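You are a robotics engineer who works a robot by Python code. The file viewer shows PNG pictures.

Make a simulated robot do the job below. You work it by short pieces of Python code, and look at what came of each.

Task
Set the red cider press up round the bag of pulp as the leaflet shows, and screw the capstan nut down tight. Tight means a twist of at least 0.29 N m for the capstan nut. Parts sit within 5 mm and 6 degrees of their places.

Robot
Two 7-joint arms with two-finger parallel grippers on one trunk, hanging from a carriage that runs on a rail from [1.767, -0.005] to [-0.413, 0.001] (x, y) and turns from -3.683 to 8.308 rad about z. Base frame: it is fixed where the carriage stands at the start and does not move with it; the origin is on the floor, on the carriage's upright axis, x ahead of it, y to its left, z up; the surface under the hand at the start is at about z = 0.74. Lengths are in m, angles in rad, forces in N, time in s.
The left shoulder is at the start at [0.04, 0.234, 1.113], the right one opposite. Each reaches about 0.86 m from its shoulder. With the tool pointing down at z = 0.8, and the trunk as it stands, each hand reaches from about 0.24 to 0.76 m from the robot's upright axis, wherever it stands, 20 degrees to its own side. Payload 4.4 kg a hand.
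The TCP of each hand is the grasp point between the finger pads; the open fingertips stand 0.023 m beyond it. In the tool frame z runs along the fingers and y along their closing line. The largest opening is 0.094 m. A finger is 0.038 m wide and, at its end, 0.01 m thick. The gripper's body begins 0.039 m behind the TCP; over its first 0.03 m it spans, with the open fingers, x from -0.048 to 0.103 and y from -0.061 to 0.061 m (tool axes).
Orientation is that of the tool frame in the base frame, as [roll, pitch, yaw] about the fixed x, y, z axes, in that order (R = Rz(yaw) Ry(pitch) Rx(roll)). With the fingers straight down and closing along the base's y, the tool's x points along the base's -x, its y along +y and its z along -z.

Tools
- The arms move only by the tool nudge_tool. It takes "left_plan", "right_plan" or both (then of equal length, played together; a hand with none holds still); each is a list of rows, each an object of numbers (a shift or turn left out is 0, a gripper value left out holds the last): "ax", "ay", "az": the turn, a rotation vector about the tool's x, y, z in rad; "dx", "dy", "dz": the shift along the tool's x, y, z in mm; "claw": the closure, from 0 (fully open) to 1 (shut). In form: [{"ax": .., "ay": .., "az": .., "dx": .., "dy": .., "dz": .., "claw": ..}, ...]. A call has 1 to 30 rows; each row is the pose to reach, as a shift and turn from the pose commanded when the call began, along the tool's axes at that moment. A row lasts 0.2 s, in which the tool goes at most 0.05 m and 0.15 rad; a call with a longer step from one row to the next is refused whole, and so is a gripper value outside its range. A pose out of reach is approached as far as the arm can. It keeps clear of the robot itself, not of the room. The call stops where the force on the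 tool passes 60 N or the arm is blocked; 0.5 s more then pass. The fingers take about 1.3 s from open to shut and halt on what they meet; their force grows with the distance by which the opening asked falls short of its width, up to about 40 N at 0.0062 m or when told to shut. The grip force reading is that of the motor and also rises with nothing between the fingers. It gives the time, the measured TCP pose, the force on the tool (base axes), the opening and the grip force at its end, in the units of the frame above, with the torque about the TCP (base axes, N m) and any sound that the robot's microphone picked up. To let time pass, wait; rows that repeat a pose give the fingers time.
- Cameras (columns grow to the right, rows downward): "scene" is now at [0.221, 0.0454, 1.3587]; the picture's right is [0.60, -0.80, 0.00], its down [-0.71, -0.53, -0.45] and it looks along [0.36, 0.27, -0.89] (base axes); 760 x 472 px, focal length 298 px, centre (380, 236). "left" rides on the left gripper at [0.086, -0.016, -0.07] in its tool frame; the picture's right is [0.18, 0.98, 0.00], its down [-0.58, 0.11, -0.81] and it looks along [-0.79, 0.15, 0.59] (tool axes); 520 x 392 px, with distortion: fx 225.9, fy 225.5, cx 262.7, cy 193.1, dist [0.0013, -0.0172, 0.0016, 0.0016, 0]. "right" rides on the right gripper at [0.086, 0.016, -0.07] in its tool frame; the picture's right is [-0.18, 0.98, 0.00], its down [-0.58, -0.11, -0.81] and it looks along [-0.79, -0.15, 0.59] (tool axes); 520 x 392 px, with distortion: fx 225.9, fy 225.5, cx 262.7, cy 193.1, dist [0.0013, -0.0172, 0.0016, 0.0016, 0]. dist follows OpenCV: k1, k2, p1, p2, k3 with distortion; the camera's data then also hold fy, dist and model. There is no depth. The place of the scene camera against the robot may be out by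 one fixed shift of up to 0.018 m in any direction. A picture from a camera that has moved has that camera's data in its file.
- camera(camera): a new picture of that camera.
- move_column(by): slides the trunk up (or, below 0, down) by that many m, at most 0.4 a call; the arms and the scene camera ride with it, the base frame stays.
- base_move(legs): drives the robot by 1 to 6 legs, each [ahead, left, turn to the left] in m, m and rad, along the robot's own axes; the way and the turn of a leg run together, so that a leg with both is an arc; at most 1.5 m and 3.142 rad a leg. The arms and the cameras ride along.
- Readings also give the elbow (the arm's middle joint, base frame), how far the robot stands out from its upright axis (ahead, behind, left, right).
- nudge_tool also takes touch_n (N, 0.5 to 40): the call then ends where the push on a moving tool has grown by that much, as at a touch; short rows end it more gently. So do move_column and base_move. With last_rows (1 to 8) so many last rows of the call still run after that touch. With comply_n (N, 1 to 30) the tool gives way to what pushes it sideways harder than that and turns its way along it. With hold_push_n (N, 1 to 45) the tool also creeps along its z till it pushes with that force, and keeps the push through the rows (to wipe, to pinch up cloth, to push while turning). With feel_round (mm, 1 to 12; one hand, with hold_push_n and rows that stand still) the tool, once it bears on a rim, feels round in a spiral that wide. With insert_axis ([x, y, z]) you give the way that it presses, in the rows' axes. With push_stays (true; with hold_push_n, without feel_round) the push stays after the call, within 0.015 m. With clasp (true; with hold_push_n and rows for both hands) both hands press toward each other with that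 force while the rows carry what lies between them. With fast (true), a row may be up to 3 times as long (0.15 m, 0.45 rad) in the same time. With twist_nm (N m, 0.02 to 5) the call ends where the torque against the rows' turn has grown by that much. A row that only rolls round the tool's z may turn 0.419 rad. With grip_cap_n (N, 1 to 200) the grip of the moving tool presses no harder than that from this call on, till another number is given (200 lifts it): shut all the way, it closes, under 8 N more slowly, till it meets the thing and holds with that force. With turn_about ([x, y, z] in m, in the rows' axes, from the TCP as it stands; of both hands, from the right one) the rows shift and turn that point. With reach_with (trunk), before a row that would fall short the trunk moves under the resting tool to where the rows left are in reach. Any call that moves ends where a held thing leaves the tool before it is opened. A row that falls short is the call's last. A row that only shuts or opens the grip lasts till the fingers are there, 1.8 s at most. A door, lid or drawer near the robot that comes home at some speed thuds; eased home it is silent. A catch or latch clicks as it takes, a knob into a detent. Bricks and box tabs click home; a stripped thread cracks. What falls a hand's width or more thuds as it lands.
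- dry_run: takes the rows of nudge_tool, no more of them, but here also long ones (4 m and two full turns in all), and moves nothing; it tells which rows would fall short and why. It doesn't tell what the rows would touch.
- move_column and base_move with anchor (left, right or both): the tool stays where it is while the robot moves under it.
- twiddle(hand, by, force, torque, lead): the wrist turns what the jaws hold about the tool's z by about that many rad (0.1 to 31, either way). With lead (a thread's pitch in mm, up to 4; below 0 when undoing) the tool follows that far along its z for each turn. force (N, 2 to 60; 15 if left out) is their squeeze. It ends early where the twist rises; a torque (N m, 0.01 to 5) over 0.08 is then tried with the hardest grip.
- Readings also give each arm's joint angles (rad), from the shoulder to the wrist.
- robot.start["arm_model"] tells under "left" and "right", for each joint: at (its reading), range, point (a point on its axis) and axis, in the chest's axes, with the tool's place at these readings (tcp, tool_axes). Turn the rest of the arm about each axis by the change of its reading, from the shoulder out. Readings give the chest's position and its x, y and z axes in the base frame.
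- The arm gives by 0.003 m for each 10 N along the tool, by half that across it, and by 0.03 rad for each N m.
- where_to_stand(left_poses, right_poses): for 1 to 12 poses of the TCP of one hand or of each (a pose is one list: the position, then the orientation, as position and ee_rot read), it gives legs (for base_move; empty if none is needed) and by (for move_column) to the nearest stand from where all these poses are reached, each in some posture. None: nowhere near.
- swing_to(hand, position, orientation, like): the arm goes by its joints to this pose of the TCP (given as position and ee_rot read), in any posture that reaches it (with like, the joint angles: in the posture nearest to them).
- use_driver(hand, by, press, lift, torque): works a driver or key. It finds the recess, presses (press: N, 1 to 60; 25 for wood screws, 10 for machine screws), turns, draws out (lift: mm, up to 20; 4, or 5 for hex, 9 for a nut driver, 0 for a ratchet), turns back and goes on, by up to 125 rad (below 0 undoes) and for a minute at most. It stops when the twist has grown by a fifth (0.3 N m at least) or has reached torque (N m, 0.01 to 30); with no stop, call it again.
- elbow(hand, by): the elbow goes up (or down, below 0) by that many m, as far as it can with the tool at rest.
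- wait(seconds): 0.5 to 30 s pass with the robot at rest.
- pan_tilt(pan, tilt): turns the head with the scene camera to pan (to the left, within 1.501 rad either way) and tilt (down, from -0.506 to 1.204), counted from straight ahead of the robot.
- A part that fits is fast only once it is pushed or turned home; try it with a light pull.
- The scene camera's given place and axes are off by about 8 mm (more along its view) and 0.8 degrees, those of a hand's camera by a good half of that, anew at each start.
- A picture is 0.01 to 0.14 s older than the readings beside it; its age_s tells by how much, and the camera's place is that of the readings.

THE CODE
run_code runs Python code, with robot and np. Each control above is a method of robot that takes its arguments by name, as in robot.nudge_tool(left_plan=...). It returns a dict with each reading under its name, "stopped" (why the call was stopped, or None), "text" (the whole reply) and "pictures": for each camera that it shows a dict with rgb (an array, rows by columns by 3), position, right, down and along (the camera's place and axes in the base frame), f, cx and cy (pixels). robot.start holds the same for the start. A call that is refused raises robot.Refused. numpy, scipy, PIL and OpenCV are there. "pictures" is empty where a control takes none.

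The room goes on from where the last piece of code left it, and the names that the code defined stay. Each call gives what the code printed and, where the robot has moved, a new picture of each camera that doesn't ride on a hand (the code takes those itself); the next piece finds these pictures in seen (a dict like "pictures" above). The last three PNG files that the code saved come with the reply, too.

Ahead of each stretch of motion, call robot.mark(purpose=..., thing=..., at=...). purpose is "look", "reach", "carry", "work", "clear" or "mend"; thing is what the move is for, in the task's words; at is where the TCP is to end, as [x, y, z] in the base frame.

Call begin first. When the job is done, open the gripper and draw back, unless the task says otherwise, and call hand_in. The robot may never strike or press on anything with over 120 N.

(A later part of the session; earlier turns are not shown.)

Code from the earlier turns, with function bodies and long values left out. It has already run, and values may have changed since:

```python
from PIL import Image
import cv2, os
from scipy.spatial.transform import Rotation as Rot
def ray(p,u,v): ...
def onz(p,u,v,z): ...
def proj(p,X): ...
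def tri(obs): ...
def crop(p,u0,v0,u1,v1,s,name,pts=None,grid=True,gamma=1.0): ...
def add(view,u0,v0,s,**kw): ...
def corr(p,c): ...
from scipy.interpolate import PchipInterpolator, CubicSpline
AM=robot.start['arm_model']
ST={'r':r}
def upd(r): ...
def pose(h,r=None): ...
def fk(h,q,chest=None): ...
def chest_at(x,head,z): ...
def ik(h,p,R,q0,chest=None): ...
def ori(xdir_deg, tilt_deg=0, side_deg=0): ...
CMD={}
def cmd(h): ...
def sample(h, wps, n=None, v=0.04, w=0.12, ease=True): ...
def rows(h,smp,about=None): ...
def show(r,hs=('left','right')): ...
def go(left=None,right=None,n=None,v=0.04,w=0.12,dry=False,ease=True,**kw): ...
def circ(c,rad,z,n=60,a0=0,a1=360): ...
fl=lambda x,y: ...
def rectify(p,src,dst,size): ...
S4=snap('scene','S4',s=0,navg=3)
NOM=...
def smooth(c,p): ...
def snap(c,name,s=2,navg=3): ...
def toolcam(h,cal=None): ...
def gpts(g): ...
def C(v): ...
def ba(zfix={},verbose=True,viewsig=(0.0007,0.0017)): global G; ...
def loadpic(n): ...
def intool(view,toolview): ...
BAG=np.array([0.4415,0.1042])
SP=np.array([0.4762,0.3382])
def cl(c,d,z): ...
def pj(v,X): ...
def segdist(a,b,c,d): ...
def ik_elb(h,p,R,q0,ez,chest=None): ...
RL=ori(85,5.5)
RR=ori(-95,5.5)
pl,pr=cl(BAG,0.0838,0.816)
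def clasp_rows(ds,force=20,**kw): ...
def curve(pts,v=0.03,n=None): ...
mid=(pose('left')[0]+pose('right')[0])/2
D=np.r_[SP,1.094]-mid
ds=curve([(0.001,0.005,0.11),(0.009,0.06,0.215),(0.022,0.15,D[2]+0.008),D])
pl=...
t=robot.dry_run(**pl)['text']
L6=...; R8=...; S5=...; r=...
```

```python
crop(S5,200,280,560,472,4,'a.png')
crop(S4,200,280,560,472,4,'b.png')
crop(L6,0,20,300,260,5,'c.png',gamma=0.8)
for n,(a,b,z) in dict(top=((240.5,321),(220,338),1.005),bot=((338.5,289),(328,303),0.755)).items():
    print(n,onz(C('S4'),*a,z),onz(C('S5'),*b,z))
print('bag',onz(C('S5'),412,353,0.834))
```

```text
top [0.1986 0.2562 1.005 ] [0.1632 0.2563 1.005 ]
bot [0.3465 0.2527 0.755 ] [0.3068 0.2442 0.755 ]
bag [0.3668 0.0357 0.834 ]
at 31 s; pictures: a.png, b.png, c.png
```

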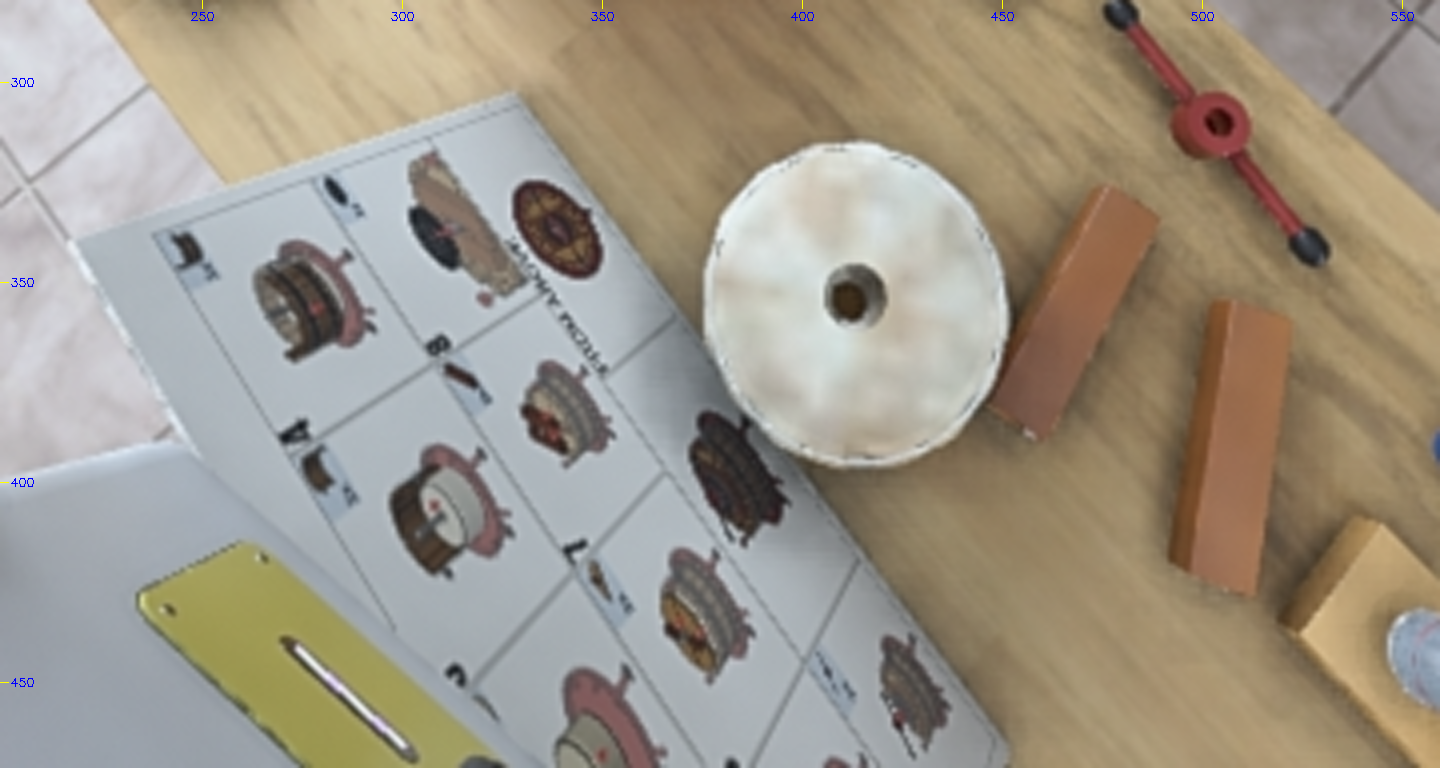

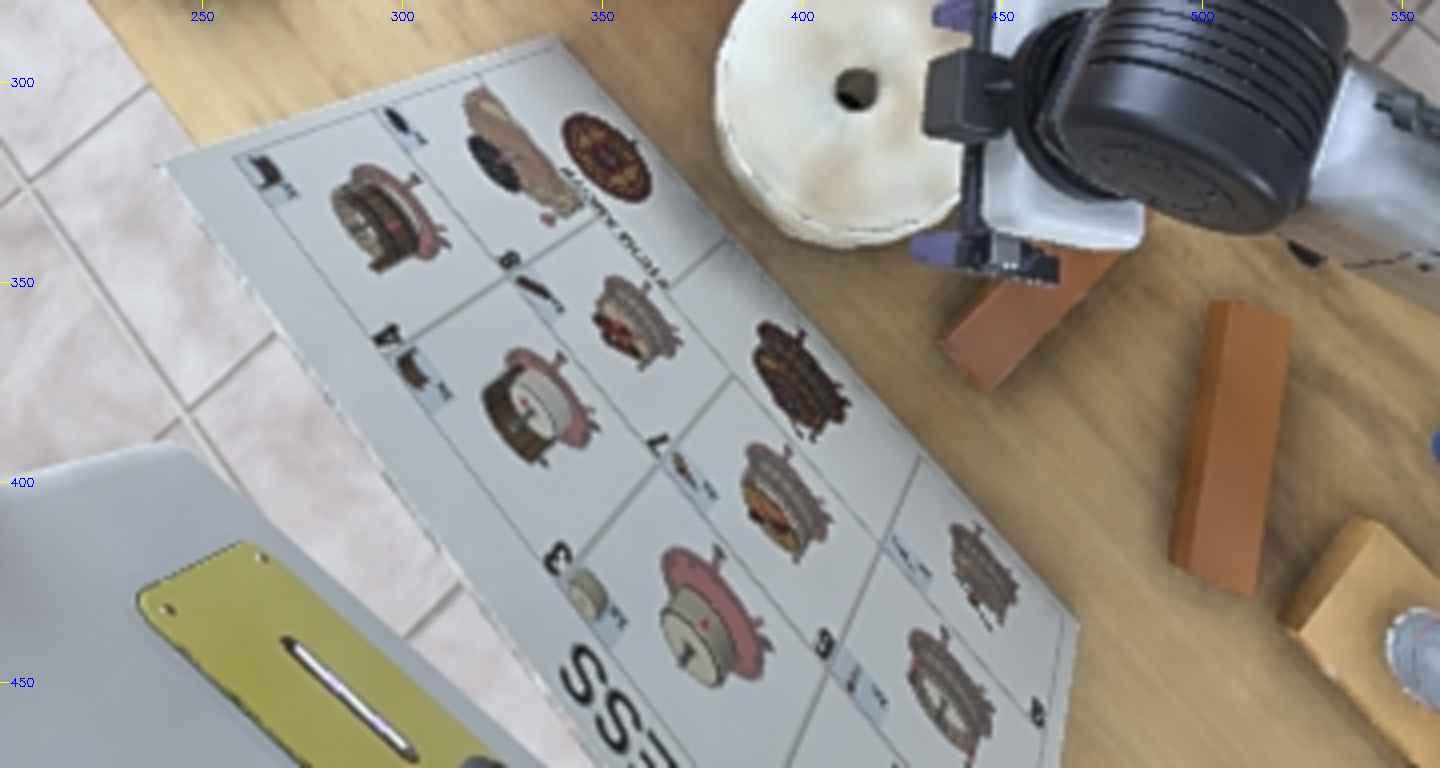

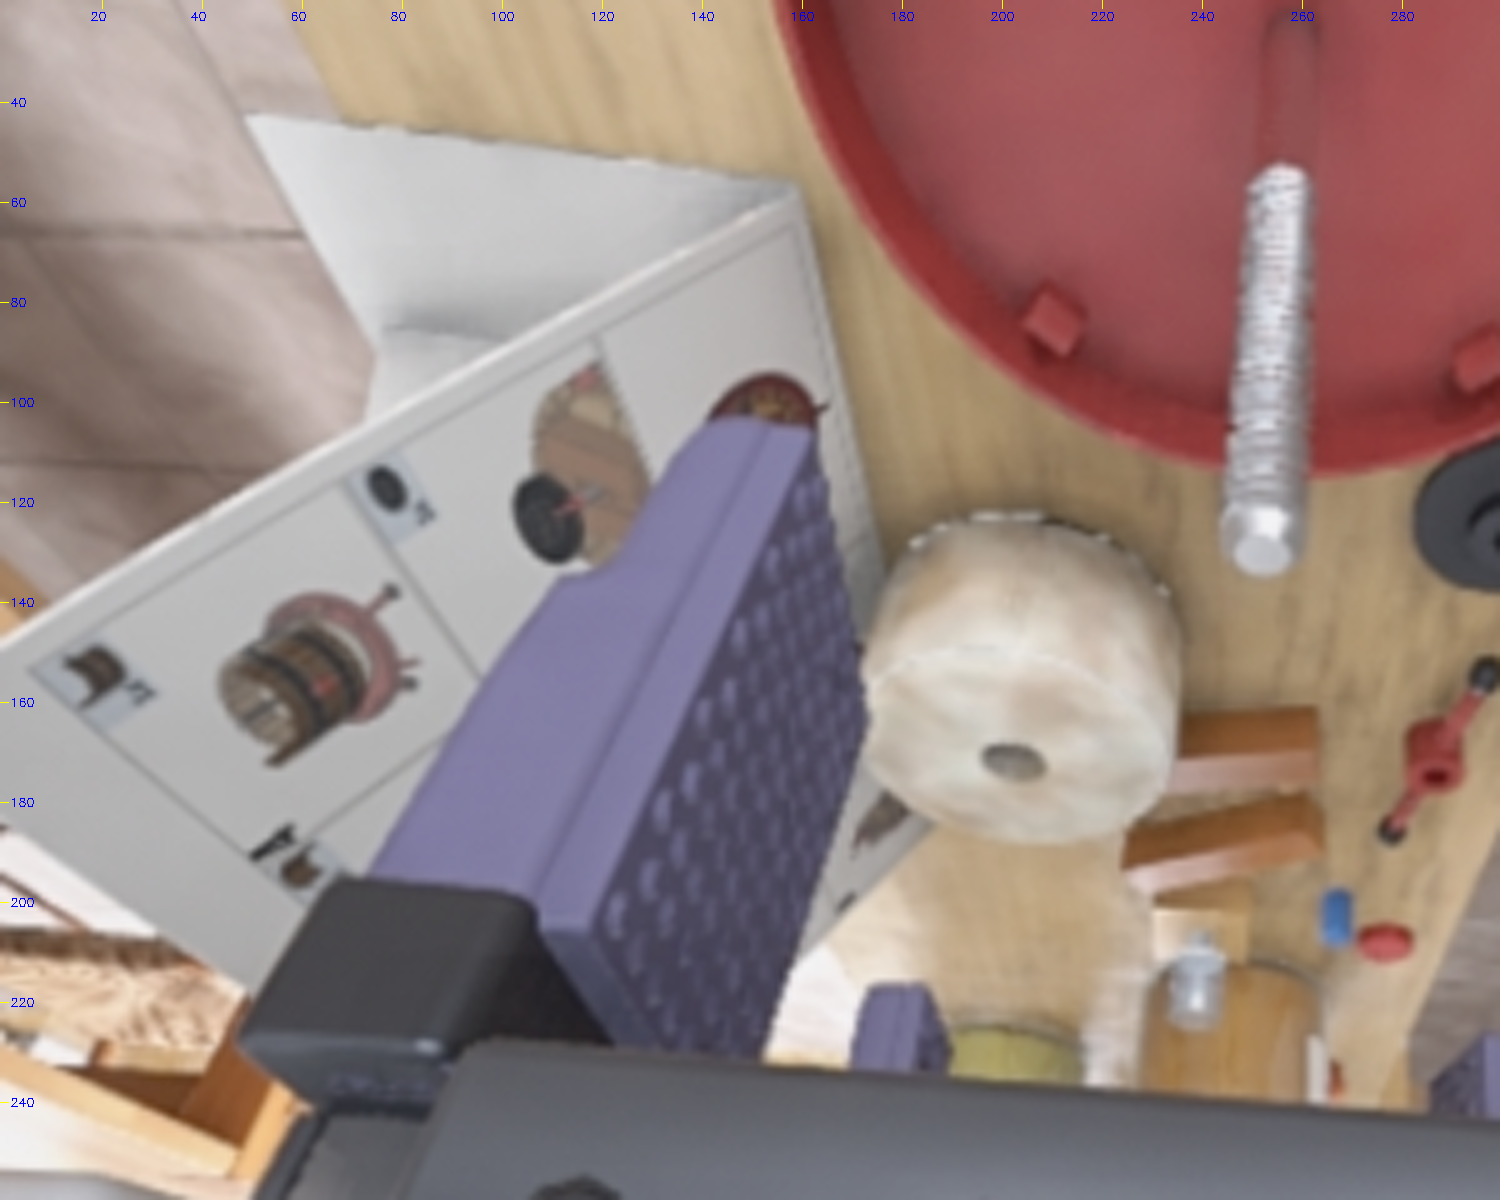

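```python
def ortho(v,c,half,z,res=0.0005):
    p=C(v); n=int(2*half/res); g=(np.arange(n)+0.5)*res-half
    # picture up = +x, picture left = +y
    YY,XX=np.meshgrid(c[1]-g,c[0]-g)
    uv=proj(p,np.c_[XX.ravel(),YY.ravel(),np.full(n*n,z)]).reshape(n,n,2).astype(np.float32)
    return cv2.remap(p['rgb'],uv[...,0],uv[...,1],cv2.INTER_CUBIC)
def enh(im):
    a=im.astype(float); d=(a[...,0]-a[...,2]); n=im.shape[0]; m=d[n//4:3*n//4,n//4:3*n//4]
    return np.clip((d-np.median(m))*6+110,0,255).astype(np.uint8)
S5=snap('scene','S5',s=0,navg=6)
ims=[ortho('S0',BAG,0.09,0.834),ortho('S2',BAG,0.09,0.834),ortho('S4',BAG,0.09,0.834),ortho('S5',(0.367,0.035),0.09,0.834)]
Image.fromarray(np.vstack([np.hstack(ims),np.hstack([np.stack([enh(i)]*3,-1) for i in ims])])).save('a.png')
print(onz(C('S4'),469,436,0.755),onz(C('S5'),452,468,0.755))
crop(R8,200,0,500,220,5,'b.png',gamma=1.2)
```

```text
[ 0.3443 -0.1596  0.755 ] [ 0.2789 -0.1713  0.755 ]
at 31 s; pictures: a.png, b.png
```

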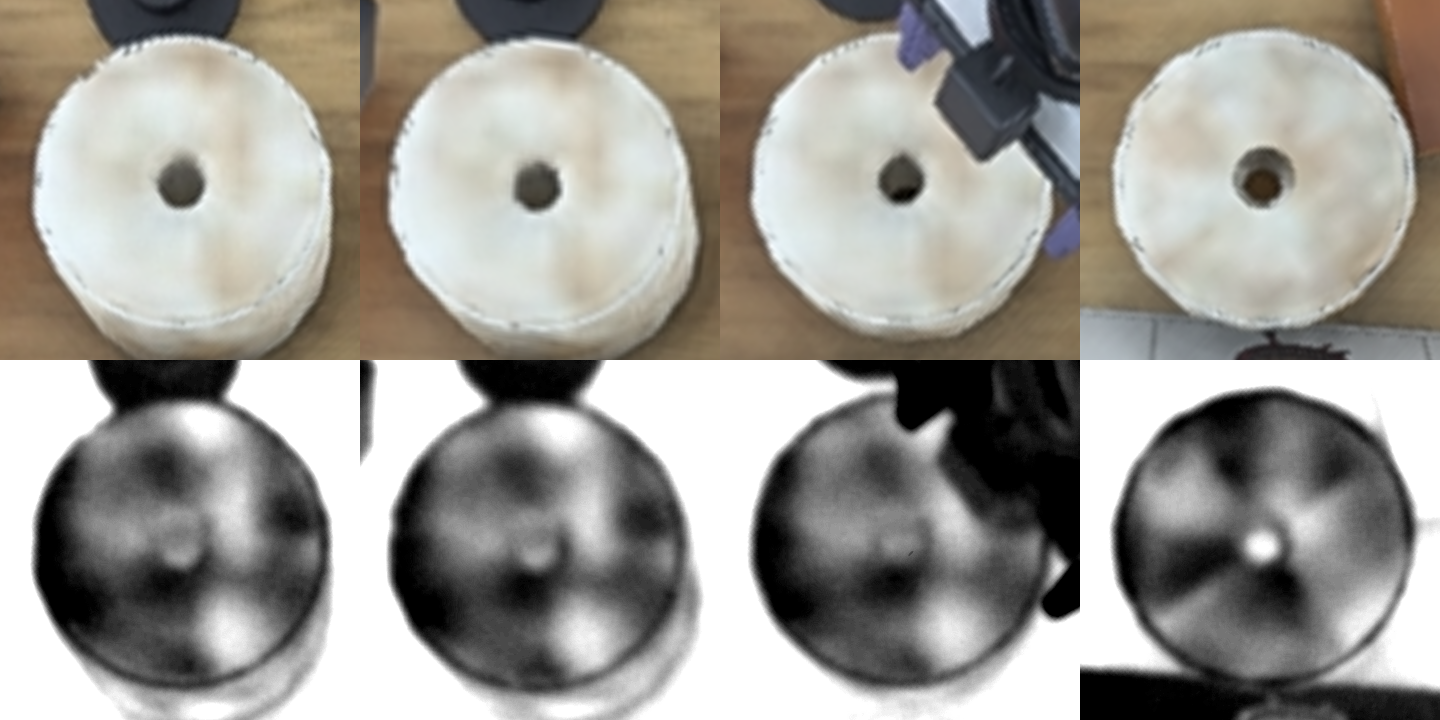

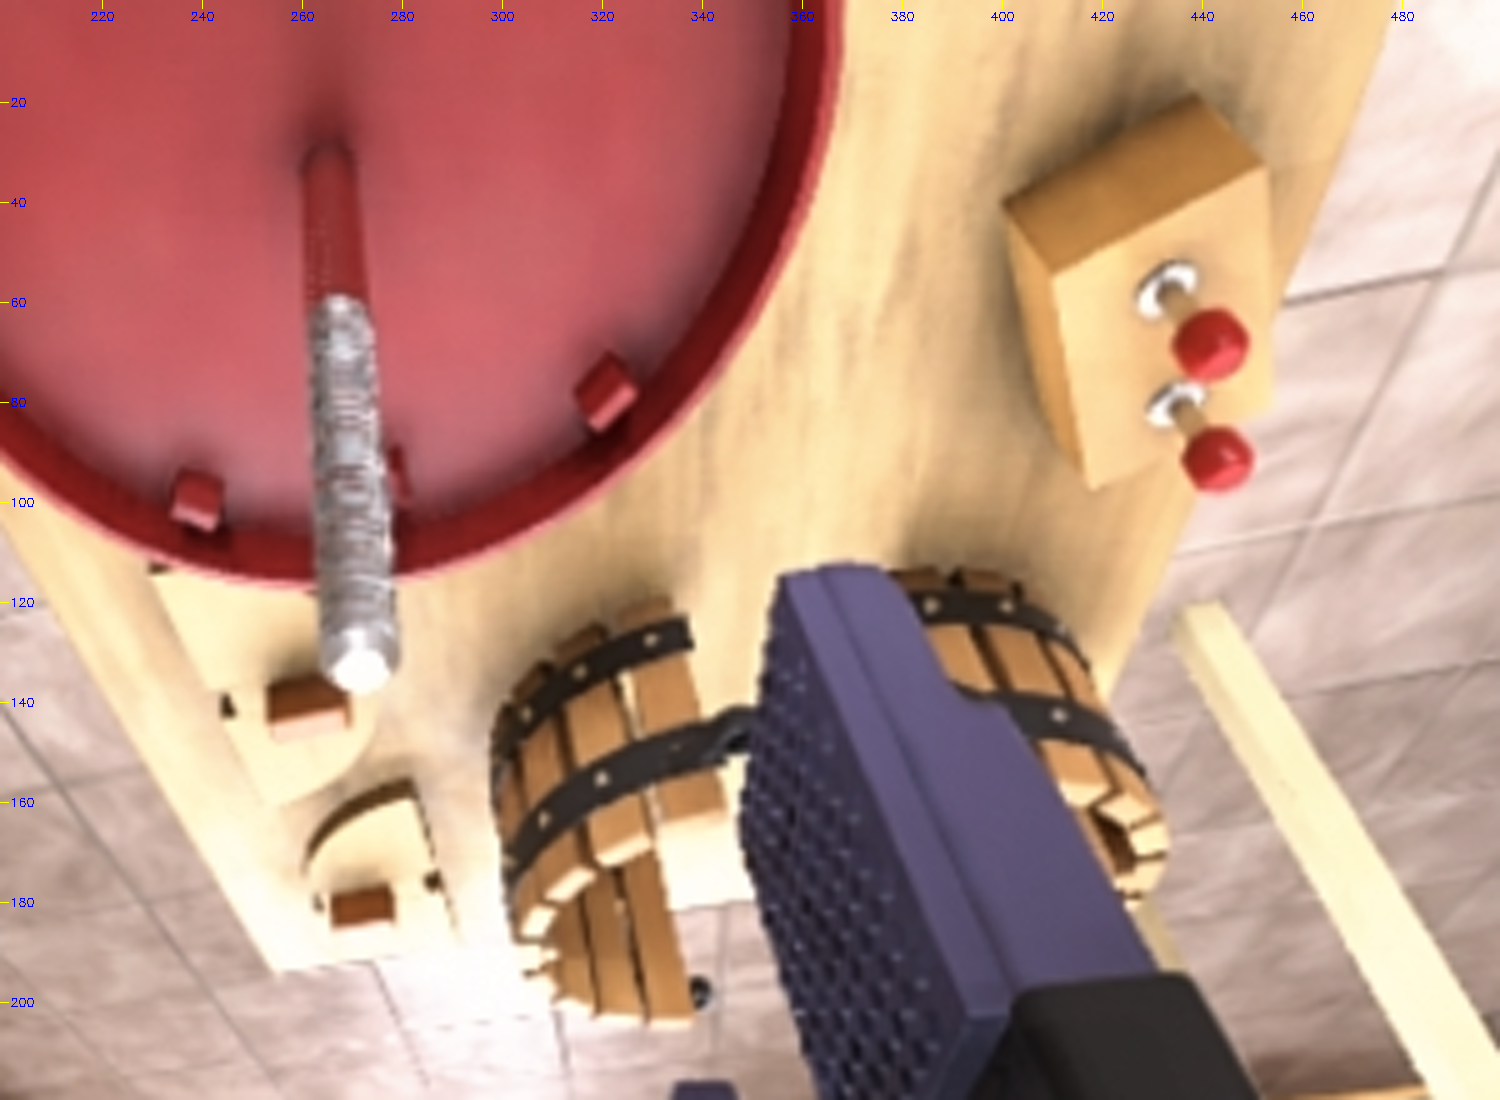

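```python
add('L6',0,20,5,spt=(1262,551),ths=(1280,190),lugmm=(1048,327),bagf=(1014,763),nuth=(1436,777),nutp=(1486,674),nutm=(1392,832))
add('L6',0,0,2,wash=(605,255),lugpm=(594,187))
add('R8',200,0,5,spt=(359,668),ths=(338,320),lugpp=(197,514),lugmp=(613,405),pin1=(1221,468),pin2=(1215,355),eyeA2=(699,992),tc=(275,972))
add('S5',200,280,4,bagf=(855,296),nuth=(1218,122),nutp=(1121,13),nutm=(1309,246))
add('S5',200,80,4,wash=(992,714),eyeA1=(219,406),eyeA2=(42,180),eyeB1=(115,476))
add('L3',120,0,4,wash=(1121,513))
ba(verbose=['spt','spb','ths','bagf','nuth','wash','pin1','pin2','eyeA1','eyeA2','eyeB1','eyeB2','lugmm','lugpp','lugpm','lugmp','tc','nutp','nutm'])
f5=lambda x,y:(200+x/4-.5,280+y/4-.5)
for n,cs in dict(b1=[(1115,185),(1160,215),(1043,443),(997,415)],b2=[(1236,300),(1294,320),(1255,596),(1190,578)]).items():
    print(n,np.array([onz(C('S5'),*f5(*c),0.770) for c in cs]))
print('R5 block top',[onz(C('R6'),u/2,v/2,0.77) for u,v in [(40,75),(156,193),(681,48)]])
print('leaflet plate',onz(C('L6'),244/5,20+116/5,0.741),onz(C('L6'),797/5,20+184/5,0.741))
```

```text
wash [0.5935 0.1251 0.7579] {'S0': [0.0, 0.0], 'S1': [0.1, 0.1], 'L0': [-0.2, -0.2], 'R0': [-0.1, 0.2], 'L2': [0.0, -0.0], 'R4': [0.2, -0.0], 'L6': [0.0, -0.0], 'S5': [0.1, 0.0], 'L3': [0.3, 0.0]}
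spb [0.4753 0.3383 0.8106] {'S0': [0.0, 0.2], 'S1': [-0.4, 0.6], 'L0': [0.6, 0.2], 'L2': [-0.1, 0.7], 'S3': [0.1, 0.9]}
spt [0.476  0.3387 1.0025] {'S0': [-0.2, -0.2], 'S1': [0.0, 0.2], 'L2': [0.2, 0.5], 'S3': [0.3, 0.5], 'L6': [0.2, -0.2], 'R8': [0.4, -0.2]}
ths [0.4759 0.3386 0.8862] {'S0': [0.7, -0.0], 'S1': [-0.4, 0.2], 'L0': [-0.2, -0.6], 'L2': [0.6, -0.0], 'L6': [0.4, 0.3], 'R8': [0.3, 0.1]}
lugpm [0.5464 0.2559 0.8251] {'S0': [0.5, 0.4], 'S1': [0.2, -0.0], 'L0': [0.0, 0.5], 'R0': [0.2, -0.5], 'S3': [-0.3, -0.4], 'L6': [0.1, 0.1]}
lugmp [0.4058 0.4219 0.8261] {'S0': [0.2, 0.2], 'S1': [-0.1, 0.1], 'L0': [0.0, -0.0], 'S3': [0.1, -0.2], 'R8': [0.1, -0.0]}
lugmm [0.4062 0.2546 0.824 ] {'S0': [-0.0, -0.4], 'S1': [-1.2, 0.4], 'L2': [-0.0, -0.1], 'R3': [0.5, -0.4], 'S3': [-0.3, -0.6], 'L6': [0.4, 0.4]}
lugpp [0.5461 0.4221 0.8253] {'L0': [0.2, -0.0], 'R0': [0.1, -0.4], 'L2': [0.2, -0.1], 'L1': [-0.5, 0.4], 'R8': [-0.2, -0.2]}
nuth [ 0.5892 -0.0475  0.7711] {'R0': [0.2, 0.2], 'S0': [0.0, 0.0], 'S1': [-0.1, 0.3], 'S3': [0.7, -0.0], 'L6': [-0.4, -0.1], 'S5': [-0.2, -0.0]}
nutm [ 0.5765 -0.1275  0.7594] {'R0': [0.2, 0.6], 'S0': [-0.1, 0.4], 'S1': [0.3, -0.4], 'S3': [-0.4, 0.0], 'L6': [-0.2, -0.2], 'S5': [-0.1, 0.0]}
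nutp [0.6027 0.0303 0.7582] {'R0': [-0.0, 0.2], 'S0': [0.1, -0.2], 'S1': [0.7, -0.1], 'L2': [0.1, 0.1], 'S3': [-0.6, -0.2], 'L6': [-0.1, -0.0], 'S5': [-0.3, 0.1]}
eyeA1 [0.3639 0.5705 0.8489] {'S0': [-0.0, 0.0], 'L0': [-0.0, -0.1], 'S3': [0.3, -0.4], 'S5': [-0.0, 0.0]}
eyeA2 [0.3792 0.8013 0.842 ] {'S0': [-1.1, 0.2], 'L0': [-0.3, -0.2], 'S3': [0.5, 0.3], 'L1': [0.2, 0.2], 'R8': [-0.4, 1.0], 'S5': [0.4, 0.2]}
tc [0.6564 0.8683 0.7351] {'S0': [0.1, -0.5], 'L0': [0.1, 0.1], 'S3': [-0.3, -0.2], 'L1': [-0.2, -0.7], 'R8': [-0.1, -0.3]}
pin1 [0.208  0.5013 0.8272] {'S0': [-0.2, 0.4], 'R4': [-0.6, 0.0], 'R3': [-0.1, 0.2], 'S3': [0.2, 0.4], 'R8': [-0.1, 0.0]}
pin2 [0.2264 0.453  0.829 ] {'S0': [-0.3, -0.1], 'R4': [0.2, 0.3], 'R3': [-0.3, -0.1], 'S3': [0.3, -0.0], 'R8': [0.1, -0.3]}
eyeB1 [0.2907 0.5863 0.8327] {'S0': [0.8, 0.0], 'S3': [-0.5, -0.0], 'S5': [-0.3, -0.1]}
eyeB2 [0.2754 0.8116 0.8314] {'S0': [-0.0, 0.0], 'S3': [0.0, 0.0]}
bagf [0.3676 0.0342 0.8384] {'L6': [-0.4, -0.1], 'S5': [0.3, -0.2]}
{'scene': array([ 0.0001,  0.004 ,  0.0016,  0.0051, -0.0052, -0.0066]), 'left': array([-0.0015, -0.0009,  0.0077,  0.0004,  0.0021,  0.0012]), 'right': array([-0.0006, -0.0013, -0.0036, -0.0008,  0.0038,  0.0083])} 58.19271472583897 
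G [ 0.0252  0.0217  0.0395 -0.0481  0.0245  0.0473 -0.0391 -0.0587  0.0183  0.0474  0.0222 -0.0292] grip rms [np.float64(0.72), np.float64(0.9)]
b1 [[ 0.52   -0.03    0.77  ]
 [ 0.5258 -0.0576  0.77  ]
 [ 0.3922 -0.0879  0.77  ]
 [ 0.3845 -0.0626  0.77  ]]
b2 [[ 0.5214 -0.114   0.77  ]
 [ 0.5361 -0.1418  0.77  ]
 [ 0.4177 -0.2061  0.77  ]
 [ 0.4001 -0.1789  0.77  ]]
R5 block top [array([ 0.5239, -0.0554,  0.77  ]), array([ 0.5254, -0.023 ,  0.77  ]), array([ 0.3888, -0.0181,  0.77  ])]
leaflet plate [0.1158 0.2562 0.741 ] [0.3051 0.2451 0.741 ]
at 31 s; pictures: none, as the robot has not moved
```

```python
B2=np.array([0.3672,0.0350])
X=np.r_[circ(B2,0.073,0.8335),circ(B2,0.073,0.7465),circ(B2,0.014,0.838,20)]
crop(L6,160,110,250,200,12,'a.png',pts=pj('L6',X),gamma=1.3)
crop(S5,360,300,470,410,10,'b.png',pts=pj('S5',X),gamma=1.3)
def boxpts(lo,hi,n=4):
    g=[np.linspace(l,h,n) for l,h in zip(lo,hi)]
    return np.array(np.meshgrid(*g)).reshape(3,-1).T
def handpts(h,gap):
    sy=-1 if h=='left' else 1; P={}
    P['fing']=np.vstack([boxpts((-.0185,gap/2,-.029),(.0185,gap/2+.012,.0225))*[1,s,1] for s in (1,-1)])
    P['hold']=np.vstack([boxpts((-.02,gap/2,-.039),(.02,gap/2+.018,-.029),3)*[1,s,1] for s in (1,-1)])
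    w=max(0.0475,gap/2+0.015)
    P['rail']=boxpts((-.0245,-w,-.0585),(.0245,w,-.039),5)
    P['body']=boxpts((-.043,-.053,-.115),(.043,.053,-.0585),5)
    P['box']=np.vstack([boxpts((-.048,-.018,-.069),(-.03,.018,-.056),3),boxpts((-.07,-.018,-.105),(-.03,.018,-.069),3)])
    o,Rc=NOM[h]; P['cam']=o+Rc.apply(boxpts((-.016,-.016,-.028),(.016,.016,.003),3))
    P['camarm']=np.linspace((0.1,sy*0.018,-0.095),(0.045,0,-0.135),5)
    return P
def sd_box(X,c,R,half):
    q=np.abs((X-c)@R)-half; return np.linalg.norm(np.maximum(q,0),axis=1)+np.minimum(q.max(1),0)
def sd_cyl(X,c,r,z0,z1):
    q=np.c_[np.linalg.norm(X[:,:2]-c,axis=1)-r,np.abs(X[:,2]-(z0+z1)/2)-(z1-z0)/2]
    return np.linalg.norm(np.maximum(q,0),axis=1)+np.minimum(q.max(1),0)
Rz=lambda d:Rot.from_euler('z',np.radians(d)).as_matrix()
def leaf_sdf(pb1,pb2):
    pb1,pb2=np.r_[pb1,0.75],np.r_[pb2,0.75]; e=(pb1-pb2); L=np.linalg.norm(e); e/=L; f=np.cross(e,[0,0,1.]); up=-0.5*f+0.866*np.array([0,0,1.]); nrm=np.cross(e,up)
    c=(pb1+pb2)/2+up*0.148; R=np.c_[e,up,nrm]
    return lambda X:sd_box(X,c,R,np.array([L/2,0.15,0.003]))
SP=np.array([0.4761,0.3387])
ENV={'table':lambda X:X[:,2]-0.739,
 'tray':lambda X:sd_cyl(X,SP,0.129,0.80,0.831),
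 'leg':lambda X:sd_cyl(X,np.array([0.535,0.238]),0.016,0.74,0.81),
 'spindle':lambda X:sd_cyl(X,SP,0.0075,0.81,1.003),
 'b1':lambda X:sd_box(X,np.array([0.4556,-0.0595,0.755]),Rz(13),np.array([0.07,0.016,0.016])),
 'b2':lambda X:sd_box(X,np.array([0.469,-0.160,0.755]),Rz(28.3),np.array([0.07,0.016,0.016])),
 'washer':lambda X:sd_cyl(X,np.array([0.5935,0.125]),0.043,0.74,0.76),
 'nut':lambda X:sd_box(X,np.array([0.589,-0.048,0.756]),Rz(80.6),np.array([0.09,0.016,0.017])),
 'leaf':leaf_sdf((0.309,0.245),(0.281,-0.171)),
 'demi':lambda X:np.minimum(sd_cyl(X,np.array([0.487,-0.44]),0.09,0.74,0.96),sd_cyl(X,np.array([0.487,-0.44]),0.025,0.74,1.035)),
 'airlock':lambda X:sd_cyl(X,np.array([0.47,-0.28]),0.05,0.74,0.86),
 'halfA':lambda X:sd_box(X,np.array([0.42,0.685,0.80]),Rz(-4),np.array([0.065,0.125,0.068])),
 'halfB':lambda X:sd_box(X,np.array([0.235,0.70,0.80]),Rz(4),np.array([0.065,0.125,0.068])),
 'pins':lambda X:sd_box(X,np.array([0.217,0.477,0.785]),Rz(110),np.array([0.06,0.035,0.048]))}
def clear(h,p,R,q=None,gap=0.03,extra={},skip=(),chest=None,top=3):
    out=[]; E={k:v for k,v in {**ENV,**extra}.items() if k not in skip}
    parts={k:(p+R.apply(X),0.0) for k,X in handpts(h,gap).items()}
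    parts['camarm']=(parts['camarm'][0],0.01)
    parts['wrist']=(p+R.apply([[0,0,-0.162]]),0.06)
    if q is not None:
        pts=fk(h,q,chest)[2]
        parts['fore']=(np.linspace(pts[4],pts[5],10),0.037); parts['elbow']=(np.linspace(pts[3],pts[4],3)[:2],0.075); parts['upper']=(np.linspace(pts[1],pts[3],10),0.055)
    for k,(X,rad) in parts.items():
        for e,f in E.items():
            if e=='bag' and k in('fing',): continue
            out.append((round(float(f(X).min()-rad),3),k,e))
    return sorted(out)[:top]
def bag_sdf(c,axis):
    axis=np.array(axis,float)
    def f(X):
        D=X-c; a=D@axis; rr=np.linalg.norm(D-np.outer(a,axis),axis=1); q=np.c_[rr-0.076,np.abs(a)-0.049]
        return np.linalg.norm(np.maximum(q,0),axis=1)+np.minimum(q.max(1),0)
    return f
def cpose(c,ang,lean,tau,gap=0.03,rad=0.076,out=0.0,up=0.0):
    # both hands' poses with the finger tip corners on the clasp axis through c; lean>0 puts the wrists toward ang-90
    res={}; a=np.array([np.cos(np.radians(ang)),np.sin(np.radians(ang)),0]); L=Rot.from_rotvec(a*np.radians(lean))
    for h,s in (('left',1),('right',-1)):
        R=L*ori(ang if s>0 else ang-180,tau)
        tip=np.array(c)+s*a*(rad+out)+L.apply([0,0,up])
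        res[h]=(tip-R.apply([-0.0183,0,0.0222]),R)
    return res
Q={h:np.array(ST['r'][h+'_joint angles']) for h in ('left','right')}
def ev(name,c,ang,lean,tau,axis,out=0.0,**kw):
    cp=cpose(c,ang,lean,tau,out=out,**kw); print(name,c,ang,lean,tau)
    for h in cp:
        q,e1,e2=ik(h,*cp[h],Q[h]); Q[h]=q
        print('   ',h,cp[h][0],np.round(q,2),round(e1,1),round(e2,3),'elb',fk(h,q)[2][3],clear(h,*cp[h],q,extra={'bag':bag_sdf(np.array(c),axis)}))
for lean in (30,38,45): ev('pick',(0.367,0.035,0.789),86,lean,8,(0,0,1),out=0.004)
for lean in (-45,-52,-60): ev('down',(0.455,0.045,0.816),88,lean,8,(1,0,0),out=0.004)
for lean in (30,45): ev('pick2',(0.455,0.045,0.816),88,lean,8,(1,0,0),out=0.004)
for lean in (-45,-60): 
    ev('over',(0.476,0.339,1.07),88,lean,8,(0,0,1))
    ev('place',(0.476,0.339,0.86),88,lean,8,(0,0,1),out=0.004)
```

```text
pick (0.367, 0.035, 0.789) 86 30 8
    left [0.3838 0.1353 0.8058] [ 1.    0.5  -1.76  1.88  1.48 -1.38 -0.42] 0.0 0.0 elb [0.3607 0.4457 1.0442] [(0.011, 'cam', 'tray'), (0.011, 'hold', 'bag'), (0.013, 'rail', 'bag')]
    right [ 0.3696 -0.0666  0.8058] [ 1.03  0.73 -1.92  2.13  1.34 -1.    0.11] 0.0 0.0 elb [ 0.4994 -0.3929  1.0689] [(-0.034, 'elbow', 'demi'), (-0.014, 'upper', 'demi'), (0.003, 'fing', 'b1')]
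pick (0.367, 0.035, 0.789) 86 38 8
    left [0.386  0.1351 0.8043] [ 0.99  0.47 -1.75  1.79  1.62 -1.45 -0.48] 0.0 0.0 elb [0.3651 0.4349 1.0385] [(0.006, 'fore', 'spindle'), (0.007, 'cam', 'tray'), (0.012, 'hold', 'bag')]
    right [ 0.3719 -0.0668  0.8043] [ 1.    0.73 -1.88  2.05  1.55 -1.01 -0.05] 0.0 0.0 elb [ 0.496  -0.3937  1.0637] [(-0.039, 'elbow', 'demi'), (-0.019, 'upper', 'demi'), (0.004, 'fing', 'b1')]
pick (0.367, 0.035, 0.789) 86 45 8
    left [0.3878 0.135  0.8027] [ 0.98  0.44 -1.74  1.7   1.72 -1.52 -0.53] 0.0 0.0 elb [0.3685 0.4243 1.0326] [(-0.001, 'fore', 'spindle'), (0.002, 'cam', 'tray'), (0.009, 'elbow', 'spindle')]
    right [ 0.3737 -0.0669  0.8027] [ 0.97  0.72 -1.85  1.98  1.72 -1.05 -0.17] 0.0 0.0 elb [ 0.4922 -0.3927  1.0565] [(-0.044, 'elbow', 'demi'), (-0.024, 'upper', 'demi'), (0.006, 'fing', 'b1')]
down (0.455, 0.045, 0.816) 88 -45 8
    left [0.4448 0.1466 0.8297] [ 0.7   0.69 -1.68  2.22 -0.14 -1.23 -0.09] 0.0 0.0 elb [0.2605 0.4878 0.9965] [(0.006, 'cam', 'tray'), (0.012, 'box', 'bag'), (0.013, 'hold', 'bag')]
    right [ 0.4377 -0.0557  0.8297] [ 0.86  0.59 -2.01  2.3  -0.17 -1.76  0.51] 0.0 0.0 elb [ 0.4791 -0.3542  1.0093] [(-0.026, 'elbow', 'demi'), (-0.006, 'upper', 'demi'), (0.012, 'hold', 'bag')]
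down (0.455, 0.045, 0.816) 88 -52 8
    left [0.4432 0.1467 0.828 ] [ 0.65  0.7  -1.69  2.2  -0.33 -1.21 -0.04] 0.0 0.0 elb [0.2476 0.4872 0.9883] [(-0.003, 'cam', 'tray'), (0.013, 'hold', 'bag'), (0.014, 'box', 'bag')]
    right [ 0.4362 -0.0556  0.828 ] [ 0.84  0.56 -2.06  2.27 -0.31 -1.83  0.52] 0.0 0.0 elb [ 0.4762 -0.3449  1.0007] [(-0.034, 'elbow', 'demi'), (-0.014, 'upper', 'demi'), (0.01, 'hold', 'bag')]
down (0.455, 0.045, 0.816) 88 -60 8
    left [0.4417 0.1467 0.8257] [ 0.6   0.7  -1.71  2.17 -0.55 -1.18  0.03] 0.0 0.0 elb [0.2346 0.4852 0.9796] [(-0.009, 'cam', 'tray'), (0.01, 'camarm', 'tray'), (0.012, 'hold', 'bag')]
    right [ 0.4346 -0.0556  0.8257] [ 0.82  0.52 -2.12  2.22 -0.45 -1.91  0.52] 0.0 0.0 elb [ 0.4733 -0.3336  0.9918] [(-0.039, 'elbow', 'demi'), (-0.019, 'upper', 'demi'), (0.01, 'hold', 'bag')]
pick2 (0.455, 0.045, 0.816) 88 30 8
    left [0.4682 0.1458 0.8328] [ 0.7   0.39 -1.14  1.68  1.29 -1.87 -0.6 ] 0.0 0.0 elb [0.3218 0.4006 0.9681] [(0.012, 'fore', 'spindle'), (0.014, 'box', 'bag'), (0.014, 'hold', 'bag')]
    right [ 0.4612 -0.0565  0.8328] [ 0.7   0.7  -1.27  1.95  1.41 -1.48 -0.17] 0.0 0.0 elb [ 0.452  -0.3948  1.0058] [(-0.043, 'elbow', 'demi'), (-0.023, 'upper', 'demi'), (0.013, 'box', 'bag')]
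pick2 (0.455, 0.045, 0.816) 88 45 8
    left [0.4723 0.1457 0.8297] [ 0.72  0.32 -1.14  1.48  1.45 -2.01 -0.62] 0.0 0.0 elb [0.3379 0.3755 0.967 ] [(0.004, 'fore', 'spindle'), (0.011, 'elbow', 'spindle'), (0.012, 'hold', 'bag')]
    right [ 0.4652 -0.0566  0.8297] [ 0.68  0.66 -1.23  1.78  1.65 -1.57 -0.28] 0.0 0.0 elb [ 0.4524 -0.3805  0.996 ] [(-0.05, 'elbow', 'demi'), (-0.019, 'upper', 'demi'), (0.012, 'box', 'bag')]
over (0.476, 0.339, 1.07) 88 -45 8
    left [0.4657 0.4366 1.0837] [ 0.87  1.58 -1.01  2.34  1.13 -0.73 -0.93] 0.0 0.0 elb [0.0625 0.6091 1.2326] [(0.009, 'hold', 'bag'), (0.01, 'box', 'bag'), (0.013, 'rail', 'bag')]
    right [0.4589 0.2423 1.0837] [ 1.42 -0.21 -1.57  1.87  0.7  -2.01  0.49] 0.0 0.0 elb [ 0.5333 -0.0427  1.1779] [(0.009, 'hold', 'bag'), (0.01, 'box', 'bag'), (0.013, 'rail', 'bag')]
place (0.476, 0.339, 0.86) 88 -45 8
    left [0.4658 0.4406 0.8737] [ 0.38  1.34 -1.03  2.07  0.46 -0.44 -0.66] 0.0 0.0 elb [0.0941 0.5993 1.1368] [(0.006, 'fing', 'tray'), (0.012, 'box', 'bag'), (0.012, 'hold', 'bag')]
    right [0.4587 0.2383 0.8737] [ 1.14 -0.2  -1.94  1.64  0.41 -1.72  0.62] 0.0 0.0 elb [ 0.5024 -0.0539  1.0717] [(0.006, 'fing', 'tray'), (0.012, 'box', 'bag'), (0.012, 'hold', 'bag')]
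over (0.476, 0.339, 1.07) 88 -60 8
    left [0.4626 0.4367 1.0797] [ 0.58  1.67 -0.9   2.39  0.5  -0.42 -0.45] 0.0 0.0 elb [0.0452 0.6058 1.2543] [(0.011, 'box', 'bag'), (0.011, 'hold', 'bag'), (0.013, 'rail', 'bag')]
    right [0.4558 0.2424 1.0797] [ 1.59 -0.29 -1.79  1.88  0.68 -2.01  0.66] 0.0 0.0 elb [ 0.5231 -0.0175  1.2335] [(0.011, 'box', 'bag'), (0.011, 'hold', 'bag'), (0.013, 'rail', 'bag')]
place (0.476, 0.339, 0.86) 88 -60 8
    left [0.4627 0.4407 0.8697] [-0.13  1.22 -0.53  2.03 -0.07 -0.28 -0.38] 0.0 0.0 elb [0.0491 0.5774 1.0882] [(-0.002, 'cam', 'halfA'), (0.003, 'fing', 'tray'), (0.013, 'box', 'bag')]
    right [0.4556 0.2384 0.8697] [ 1.25 -0.35 -2.19  1.59  0.41 -1.8   0.82] 0.0 0.0 elb [ 0.4894 -0.0075  1.1074] [(0.003, 'fing', 'tray'), (0.013, 'box', 'bag'), (0.015, 'hold', 'bag')]
at 31 s; pictures: a.png, b.png
```

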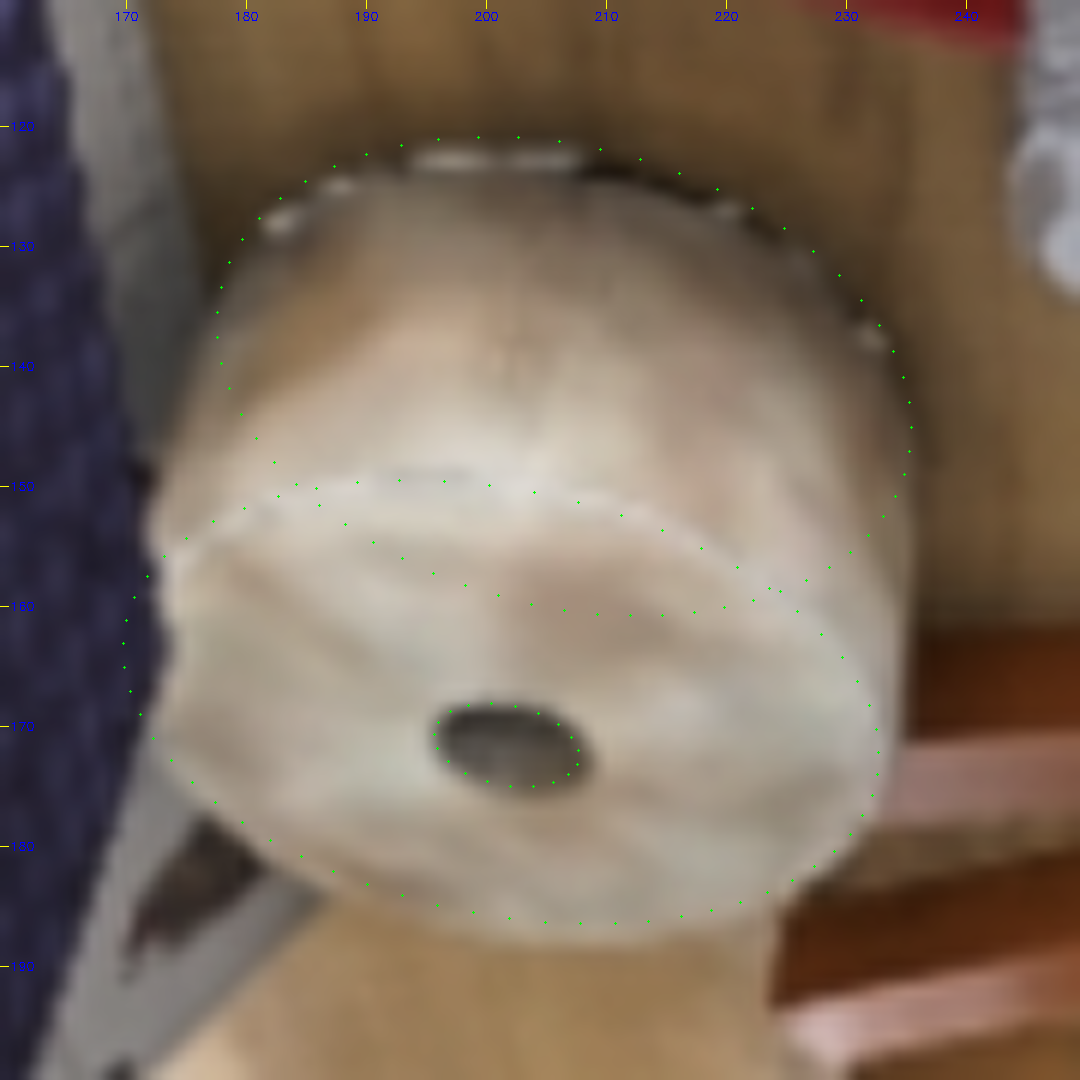

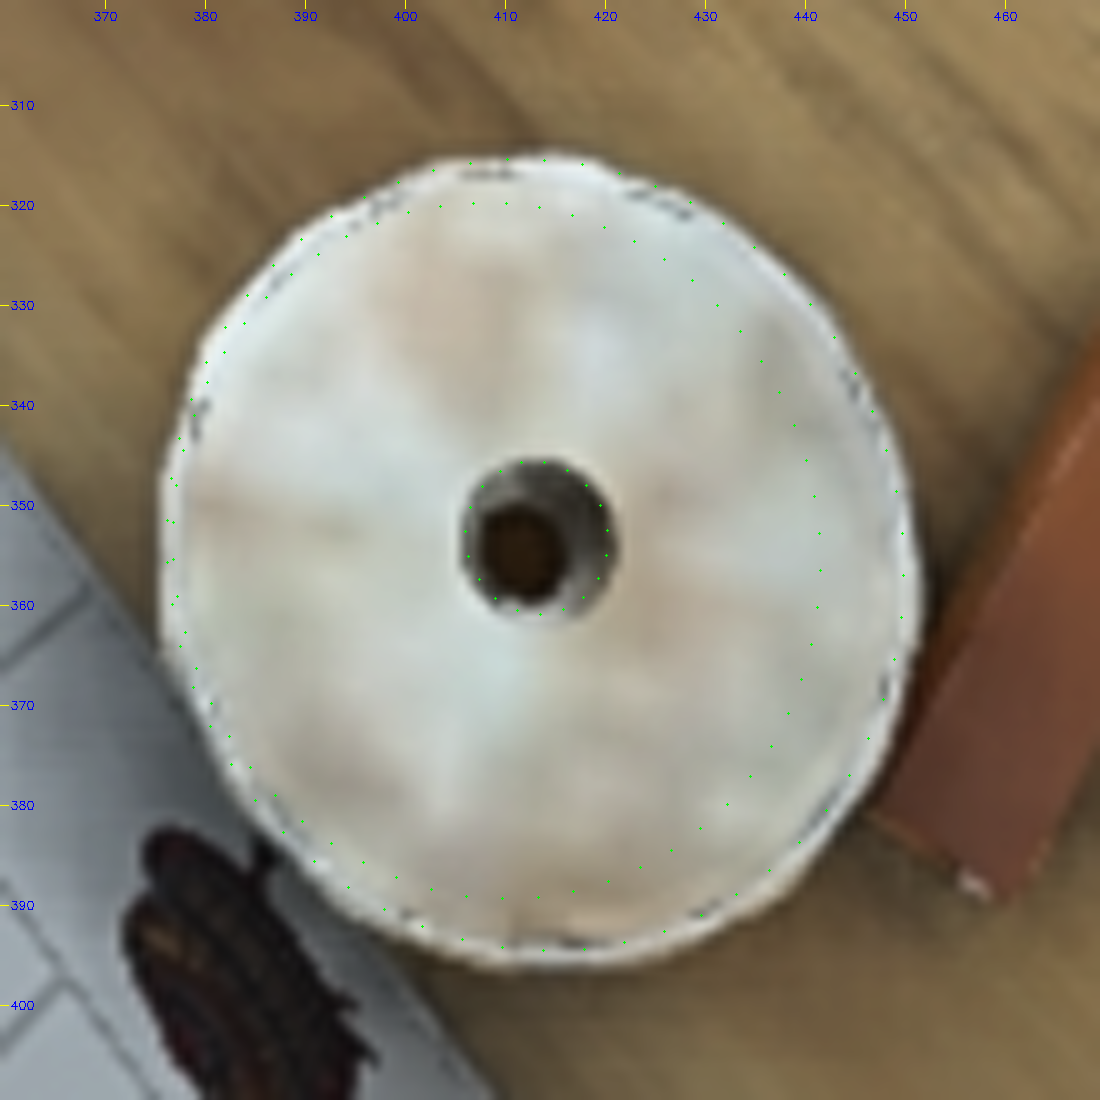

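```python
def rod(a,t):
    K=np.array([[0,-a[2],a[1]],[a[2],0,-a[0]],[-a[1],a[0],0]]); return np.eye(3)+np.sin(t)*K+(1-np.cos(t))*K@K
AMn={h:{k:np.array(v) for k,v in AM[h].items()} for h in AM}
for h in AMn: AMn[h]['axis']/=np.linalg.norm(AMn[h]['axis'],axis=1)[:,None]
def fk(h,q,chest=None):
    m=AMn[h]
    if chest is None: chest=(np.array(ST['r']['chest position']),np.array(ST['r']['chest axes']).T)
    t,R=chest; pts=np.zeros((7,3));axs=np.zeros((7,3))
    for i in range(7):
        p=R@m['point'][i]+t; a=R@m['axis'][i]; pts[i]=p;axs[i]=a
        Ri=rod(a,q[i]-m['at'][i]); R=Ri@R; t=Ri@(t-p)+p
    return R@m['tcp']+t,R@m['tool_axes'].T,pts,axs
def ik(h,p,R,q0,chest=None,it=40):
    lo,hi=AMn[h]['range'].T; q=np.clip(q0,lo,hi); M=R.as_matrix()
    for k in range(it):
        t,Rt,pts,axs=fk(h,q,chest); e=np.r_[p-t,0.3*cv2.Rodrigues(M@Rt.T)[0].ravel()]
        if np.linalg.norm(e)<1e-4: break
        J=np.vstack([np.cross(axs,t-pts).T,0.3*axs.T]); s=min(1,0.03/np.linalg.norm(e))
        dq=J.T@np.linalg.solve(J@J.T+1e-4*np.eye(6),e*s)
        lim=((q<=lo+1e-6)&(dq<0))|((q>=hi-1e-6)&(dq>0))
        if lim.any():
            J[:,lim]=0; dq=J.T@np.linalg.solve(J@J.T+1e-4*np.eye(6),e*s)
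        q=np.clip(q+dq,lo,hi)
    return q,np.linalg.norm(e[:3])*1000,np.linalg.norm(e[3:])/0.3
def armclear(h,q,chest):
    pts=fk(h,q,chest)[2]; out=[]
    for k,(X,rad) in dict(fore=(np.linspace(pts[4],pts[5],8),0.037),elbow=(np.linspace(pts[3],pts[4],3)[:2],0.075),upper=(np.linspace(pts[1],pts[3],6),0.055)).items():
        for e in ('spindle','demi','leaf','halfA','halfB','tray'): out.append((round(float(ENV[e](X).min()-rad),3),h[0],k,e))
    return min(out)
ch_now=(np.array(ST['r']['chest position']),np.array(ST['r']['chest axes']).T)
def run(seq,chest,verbose=False):
    worst=(9,); we=0; ml=9
    for h in ('left','right'):
        q=np.array(ST['r'][h+'_joint angles']); lo,hi=AMn[h]['range'].T
        for (c,ang,lean,tau) in seq:
            cp=cpose(c,ang,lean,tau)[h]; q,e1,e2=ik(h,*cp,q,chest); we=max(we,e1); a=armclear(h,q,chest)
            m=min((q-lo).min(),(hi-q).min()); ml=min(ml,m)
            if a<worst[:4]: worst=a+(lean,)
            if verbose: print(h,c,lean,np.round(q,2),round(e1,1),fk(h,q,chest)[2][3],a)
    return worst,round(we,1),round(ml,2)
ang=88
seq=[((0.42,0.15,1.1),ang,10,8),((0.38,0.06,0.95),ang,35,8),((0.367,0.035,0.789),ang,40,8),((0.42,0.04,0.86),ang,0,8),((0.455,0.04,0.816),ang,-50,8),((0.455,0.04,0.816),ang,0,8),((0.455,0.04,0.816),ang,40,8),((0.455,0.04,0.9),ang,-5,8),((0.455,0.04,0.95),ang,-50,8),((0.46,0.1,1.07),ang,-50,8),((0.476,0.339,1.07),ang,-50,8),((0.476,0.339,0.86),ang,-50,8)]
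for z in (1.234,1.30,1.36,1.42):
    for x in (0.06,0.12,0.2):
        print(z,x,[(hd,run(seq,chest_at(x,np.radians(hd),z))) for hd in (0,12,25)])
```

```text
1.234 0.06 [(0, ((-0.011, 'r', 'elbow', 'demi', 40), np.float64(44.2), np.float64(0.0))), (12, ((-0.019, 'r', 'elbow', 'demi', 40), np.float64(6.9), np.float64(0.0))), (25, ((-0.025, 'r', 'elbow', 'demi', 40), np.float64(47.0), np.float64(0.0)))]
1.234 0.12 [(0, ((-0.031, 'r', 'elbow', 'demi', 40), np.float64(97.8), np.float64(0.0))), (12, ((-0.055, 'r', 'elbow', 'demi', 40), np.float64(53.4), np.float64(0.0))), (25, ((-0.022, 'r', 'elbow', 'demi', 40), np.float64(66.3), np.float64(0.0)))]
1.234 0.2 [(0, ((-0.063, 'r', 'elbow', 'demi', 40), np.float64(181.7), np.float64(0.0))), (12, ((-0.059, 'r', 'elbow', 'demi', -50), np.float64(125.4), np.float64(0.0))), (25, ((-0.066, 'r', 'elbow', 'demi', -50), np.float64(77.5), np.float64(0.0)))]
1.3 0.06 [(0, ((0.013, 'l', 'fore', 'spindle', 40), np.float64(25.1), np.float64(0.0))), (12, ((0.015, 'r', 'elbow', 'demi', 40), np.float64(0.0), np.float64(0.02))), (25, ((0.017, 'r', 'elbow', 'demi', -50), np.float64(29.1), np.float64(0.0)))]
1.3 0.12 [(0, ((-0.012, 'l', 'fore', 'spindle', 40), np.float64(76.5), np.float64(0.0))), (12, ((-0.012, 'r', 'elbow', 'demi', 40), np.float64(34.0), np.float64(0.0))), (25, ((-0.004, 'r', 'elbow', 'demi', -50), np.float64(47.6), np.float64(0.0)))]
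1.3 0.2 [(0, ((-0.032, 'r', 'elbow', 'demi', 40), np.float64(130.2), np.float64(0.0))), (12, ((-0.023, 'l', 'fore', 'spindle', 40), np.float64(100.8), np.float64(0.0))), (25, ((-0.056, 'r', 'elbow', 'demi', -50), np.float64(57.3), np.float64(0.0)))]
1.36 0.06 [(0, ((0.033, 'l', 'fore', 'spindle', 40), np.float64(0.1), np.float64(0.0))), (12, ((0.054, 'r', 'elbow', 'demi', -50), np.float64(0.1), np.float64(0.1))), (25, ((0.042, 'l', 'fore', 'leaf', -50), np.float64(9.6), np.float64(0.0)))]
1.36 0.12 [(0, ((0.009, 'l', 'fore', 'spindle', 40), np.float64(37.9), np.float64(0.0))), (12, ((0.029, 'l', 'fore', 'spindle', 40), np.float64(1.6), np.float64(0.0))), (25, ((0.044, 'r', 'elbow', 'demi', -50), np.float64(18.0), np.float64(0.0)))]
1.36 0.2 [(0, ((0.004, 'l', 'fore', 'spindle', 40), np.float64(79.0), np.float64(0.0))), (12, ((-0.006, 'r', 'elbow', 'demi', -50), np.float64(56.8), np.float64(0.0))), (25, ((-0.002, 'r', 'elbow', 'demi', -50), np.float64(22.7), np.float64(0.0)))]
1.42 0.06 [(0, ((0.059, 'l', 'fore', 'spindle', 40), np.float64(2.8), np.float64(0.0))), (12, ((0.059, 'l', 'fore', 'leaf', -50), np.float64(3.6), np.float64(0.13))), (25, ((0.036, 'l', 'fore', 'leaf', -50), np.float64(68.7), np.float64(0.07)))]
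1.42 0.12 [(0, ((0.035, 'l', 'fore', 'spindle', 40), np.float64(0.1), np.float64(0.0))), (12, ((0.055, 'l', 'fore', 'spindle', 40), np.float64(0.1), np.float64(0.01))), (25, ((0.047, 'l', 'fore', 'leaf', -50), np.float64(0.0), np.float64(0.0)))]
1.42 0.2 [(0, ((0.018, 'l', 'fore', 'spindle', 40), np.float64(27.3), np.float64(0.0))), (12, ((0.022, 'l', 'fore', 'spindle', 40), np.float64(7.9), np.float64(0.0))), (25, ((0.048, 'l', 'fore', 'spindle', 40), np.float64(0.1), np.float64(0.0)))]
at 31 s; pictures: none, as the robot has not moved
```

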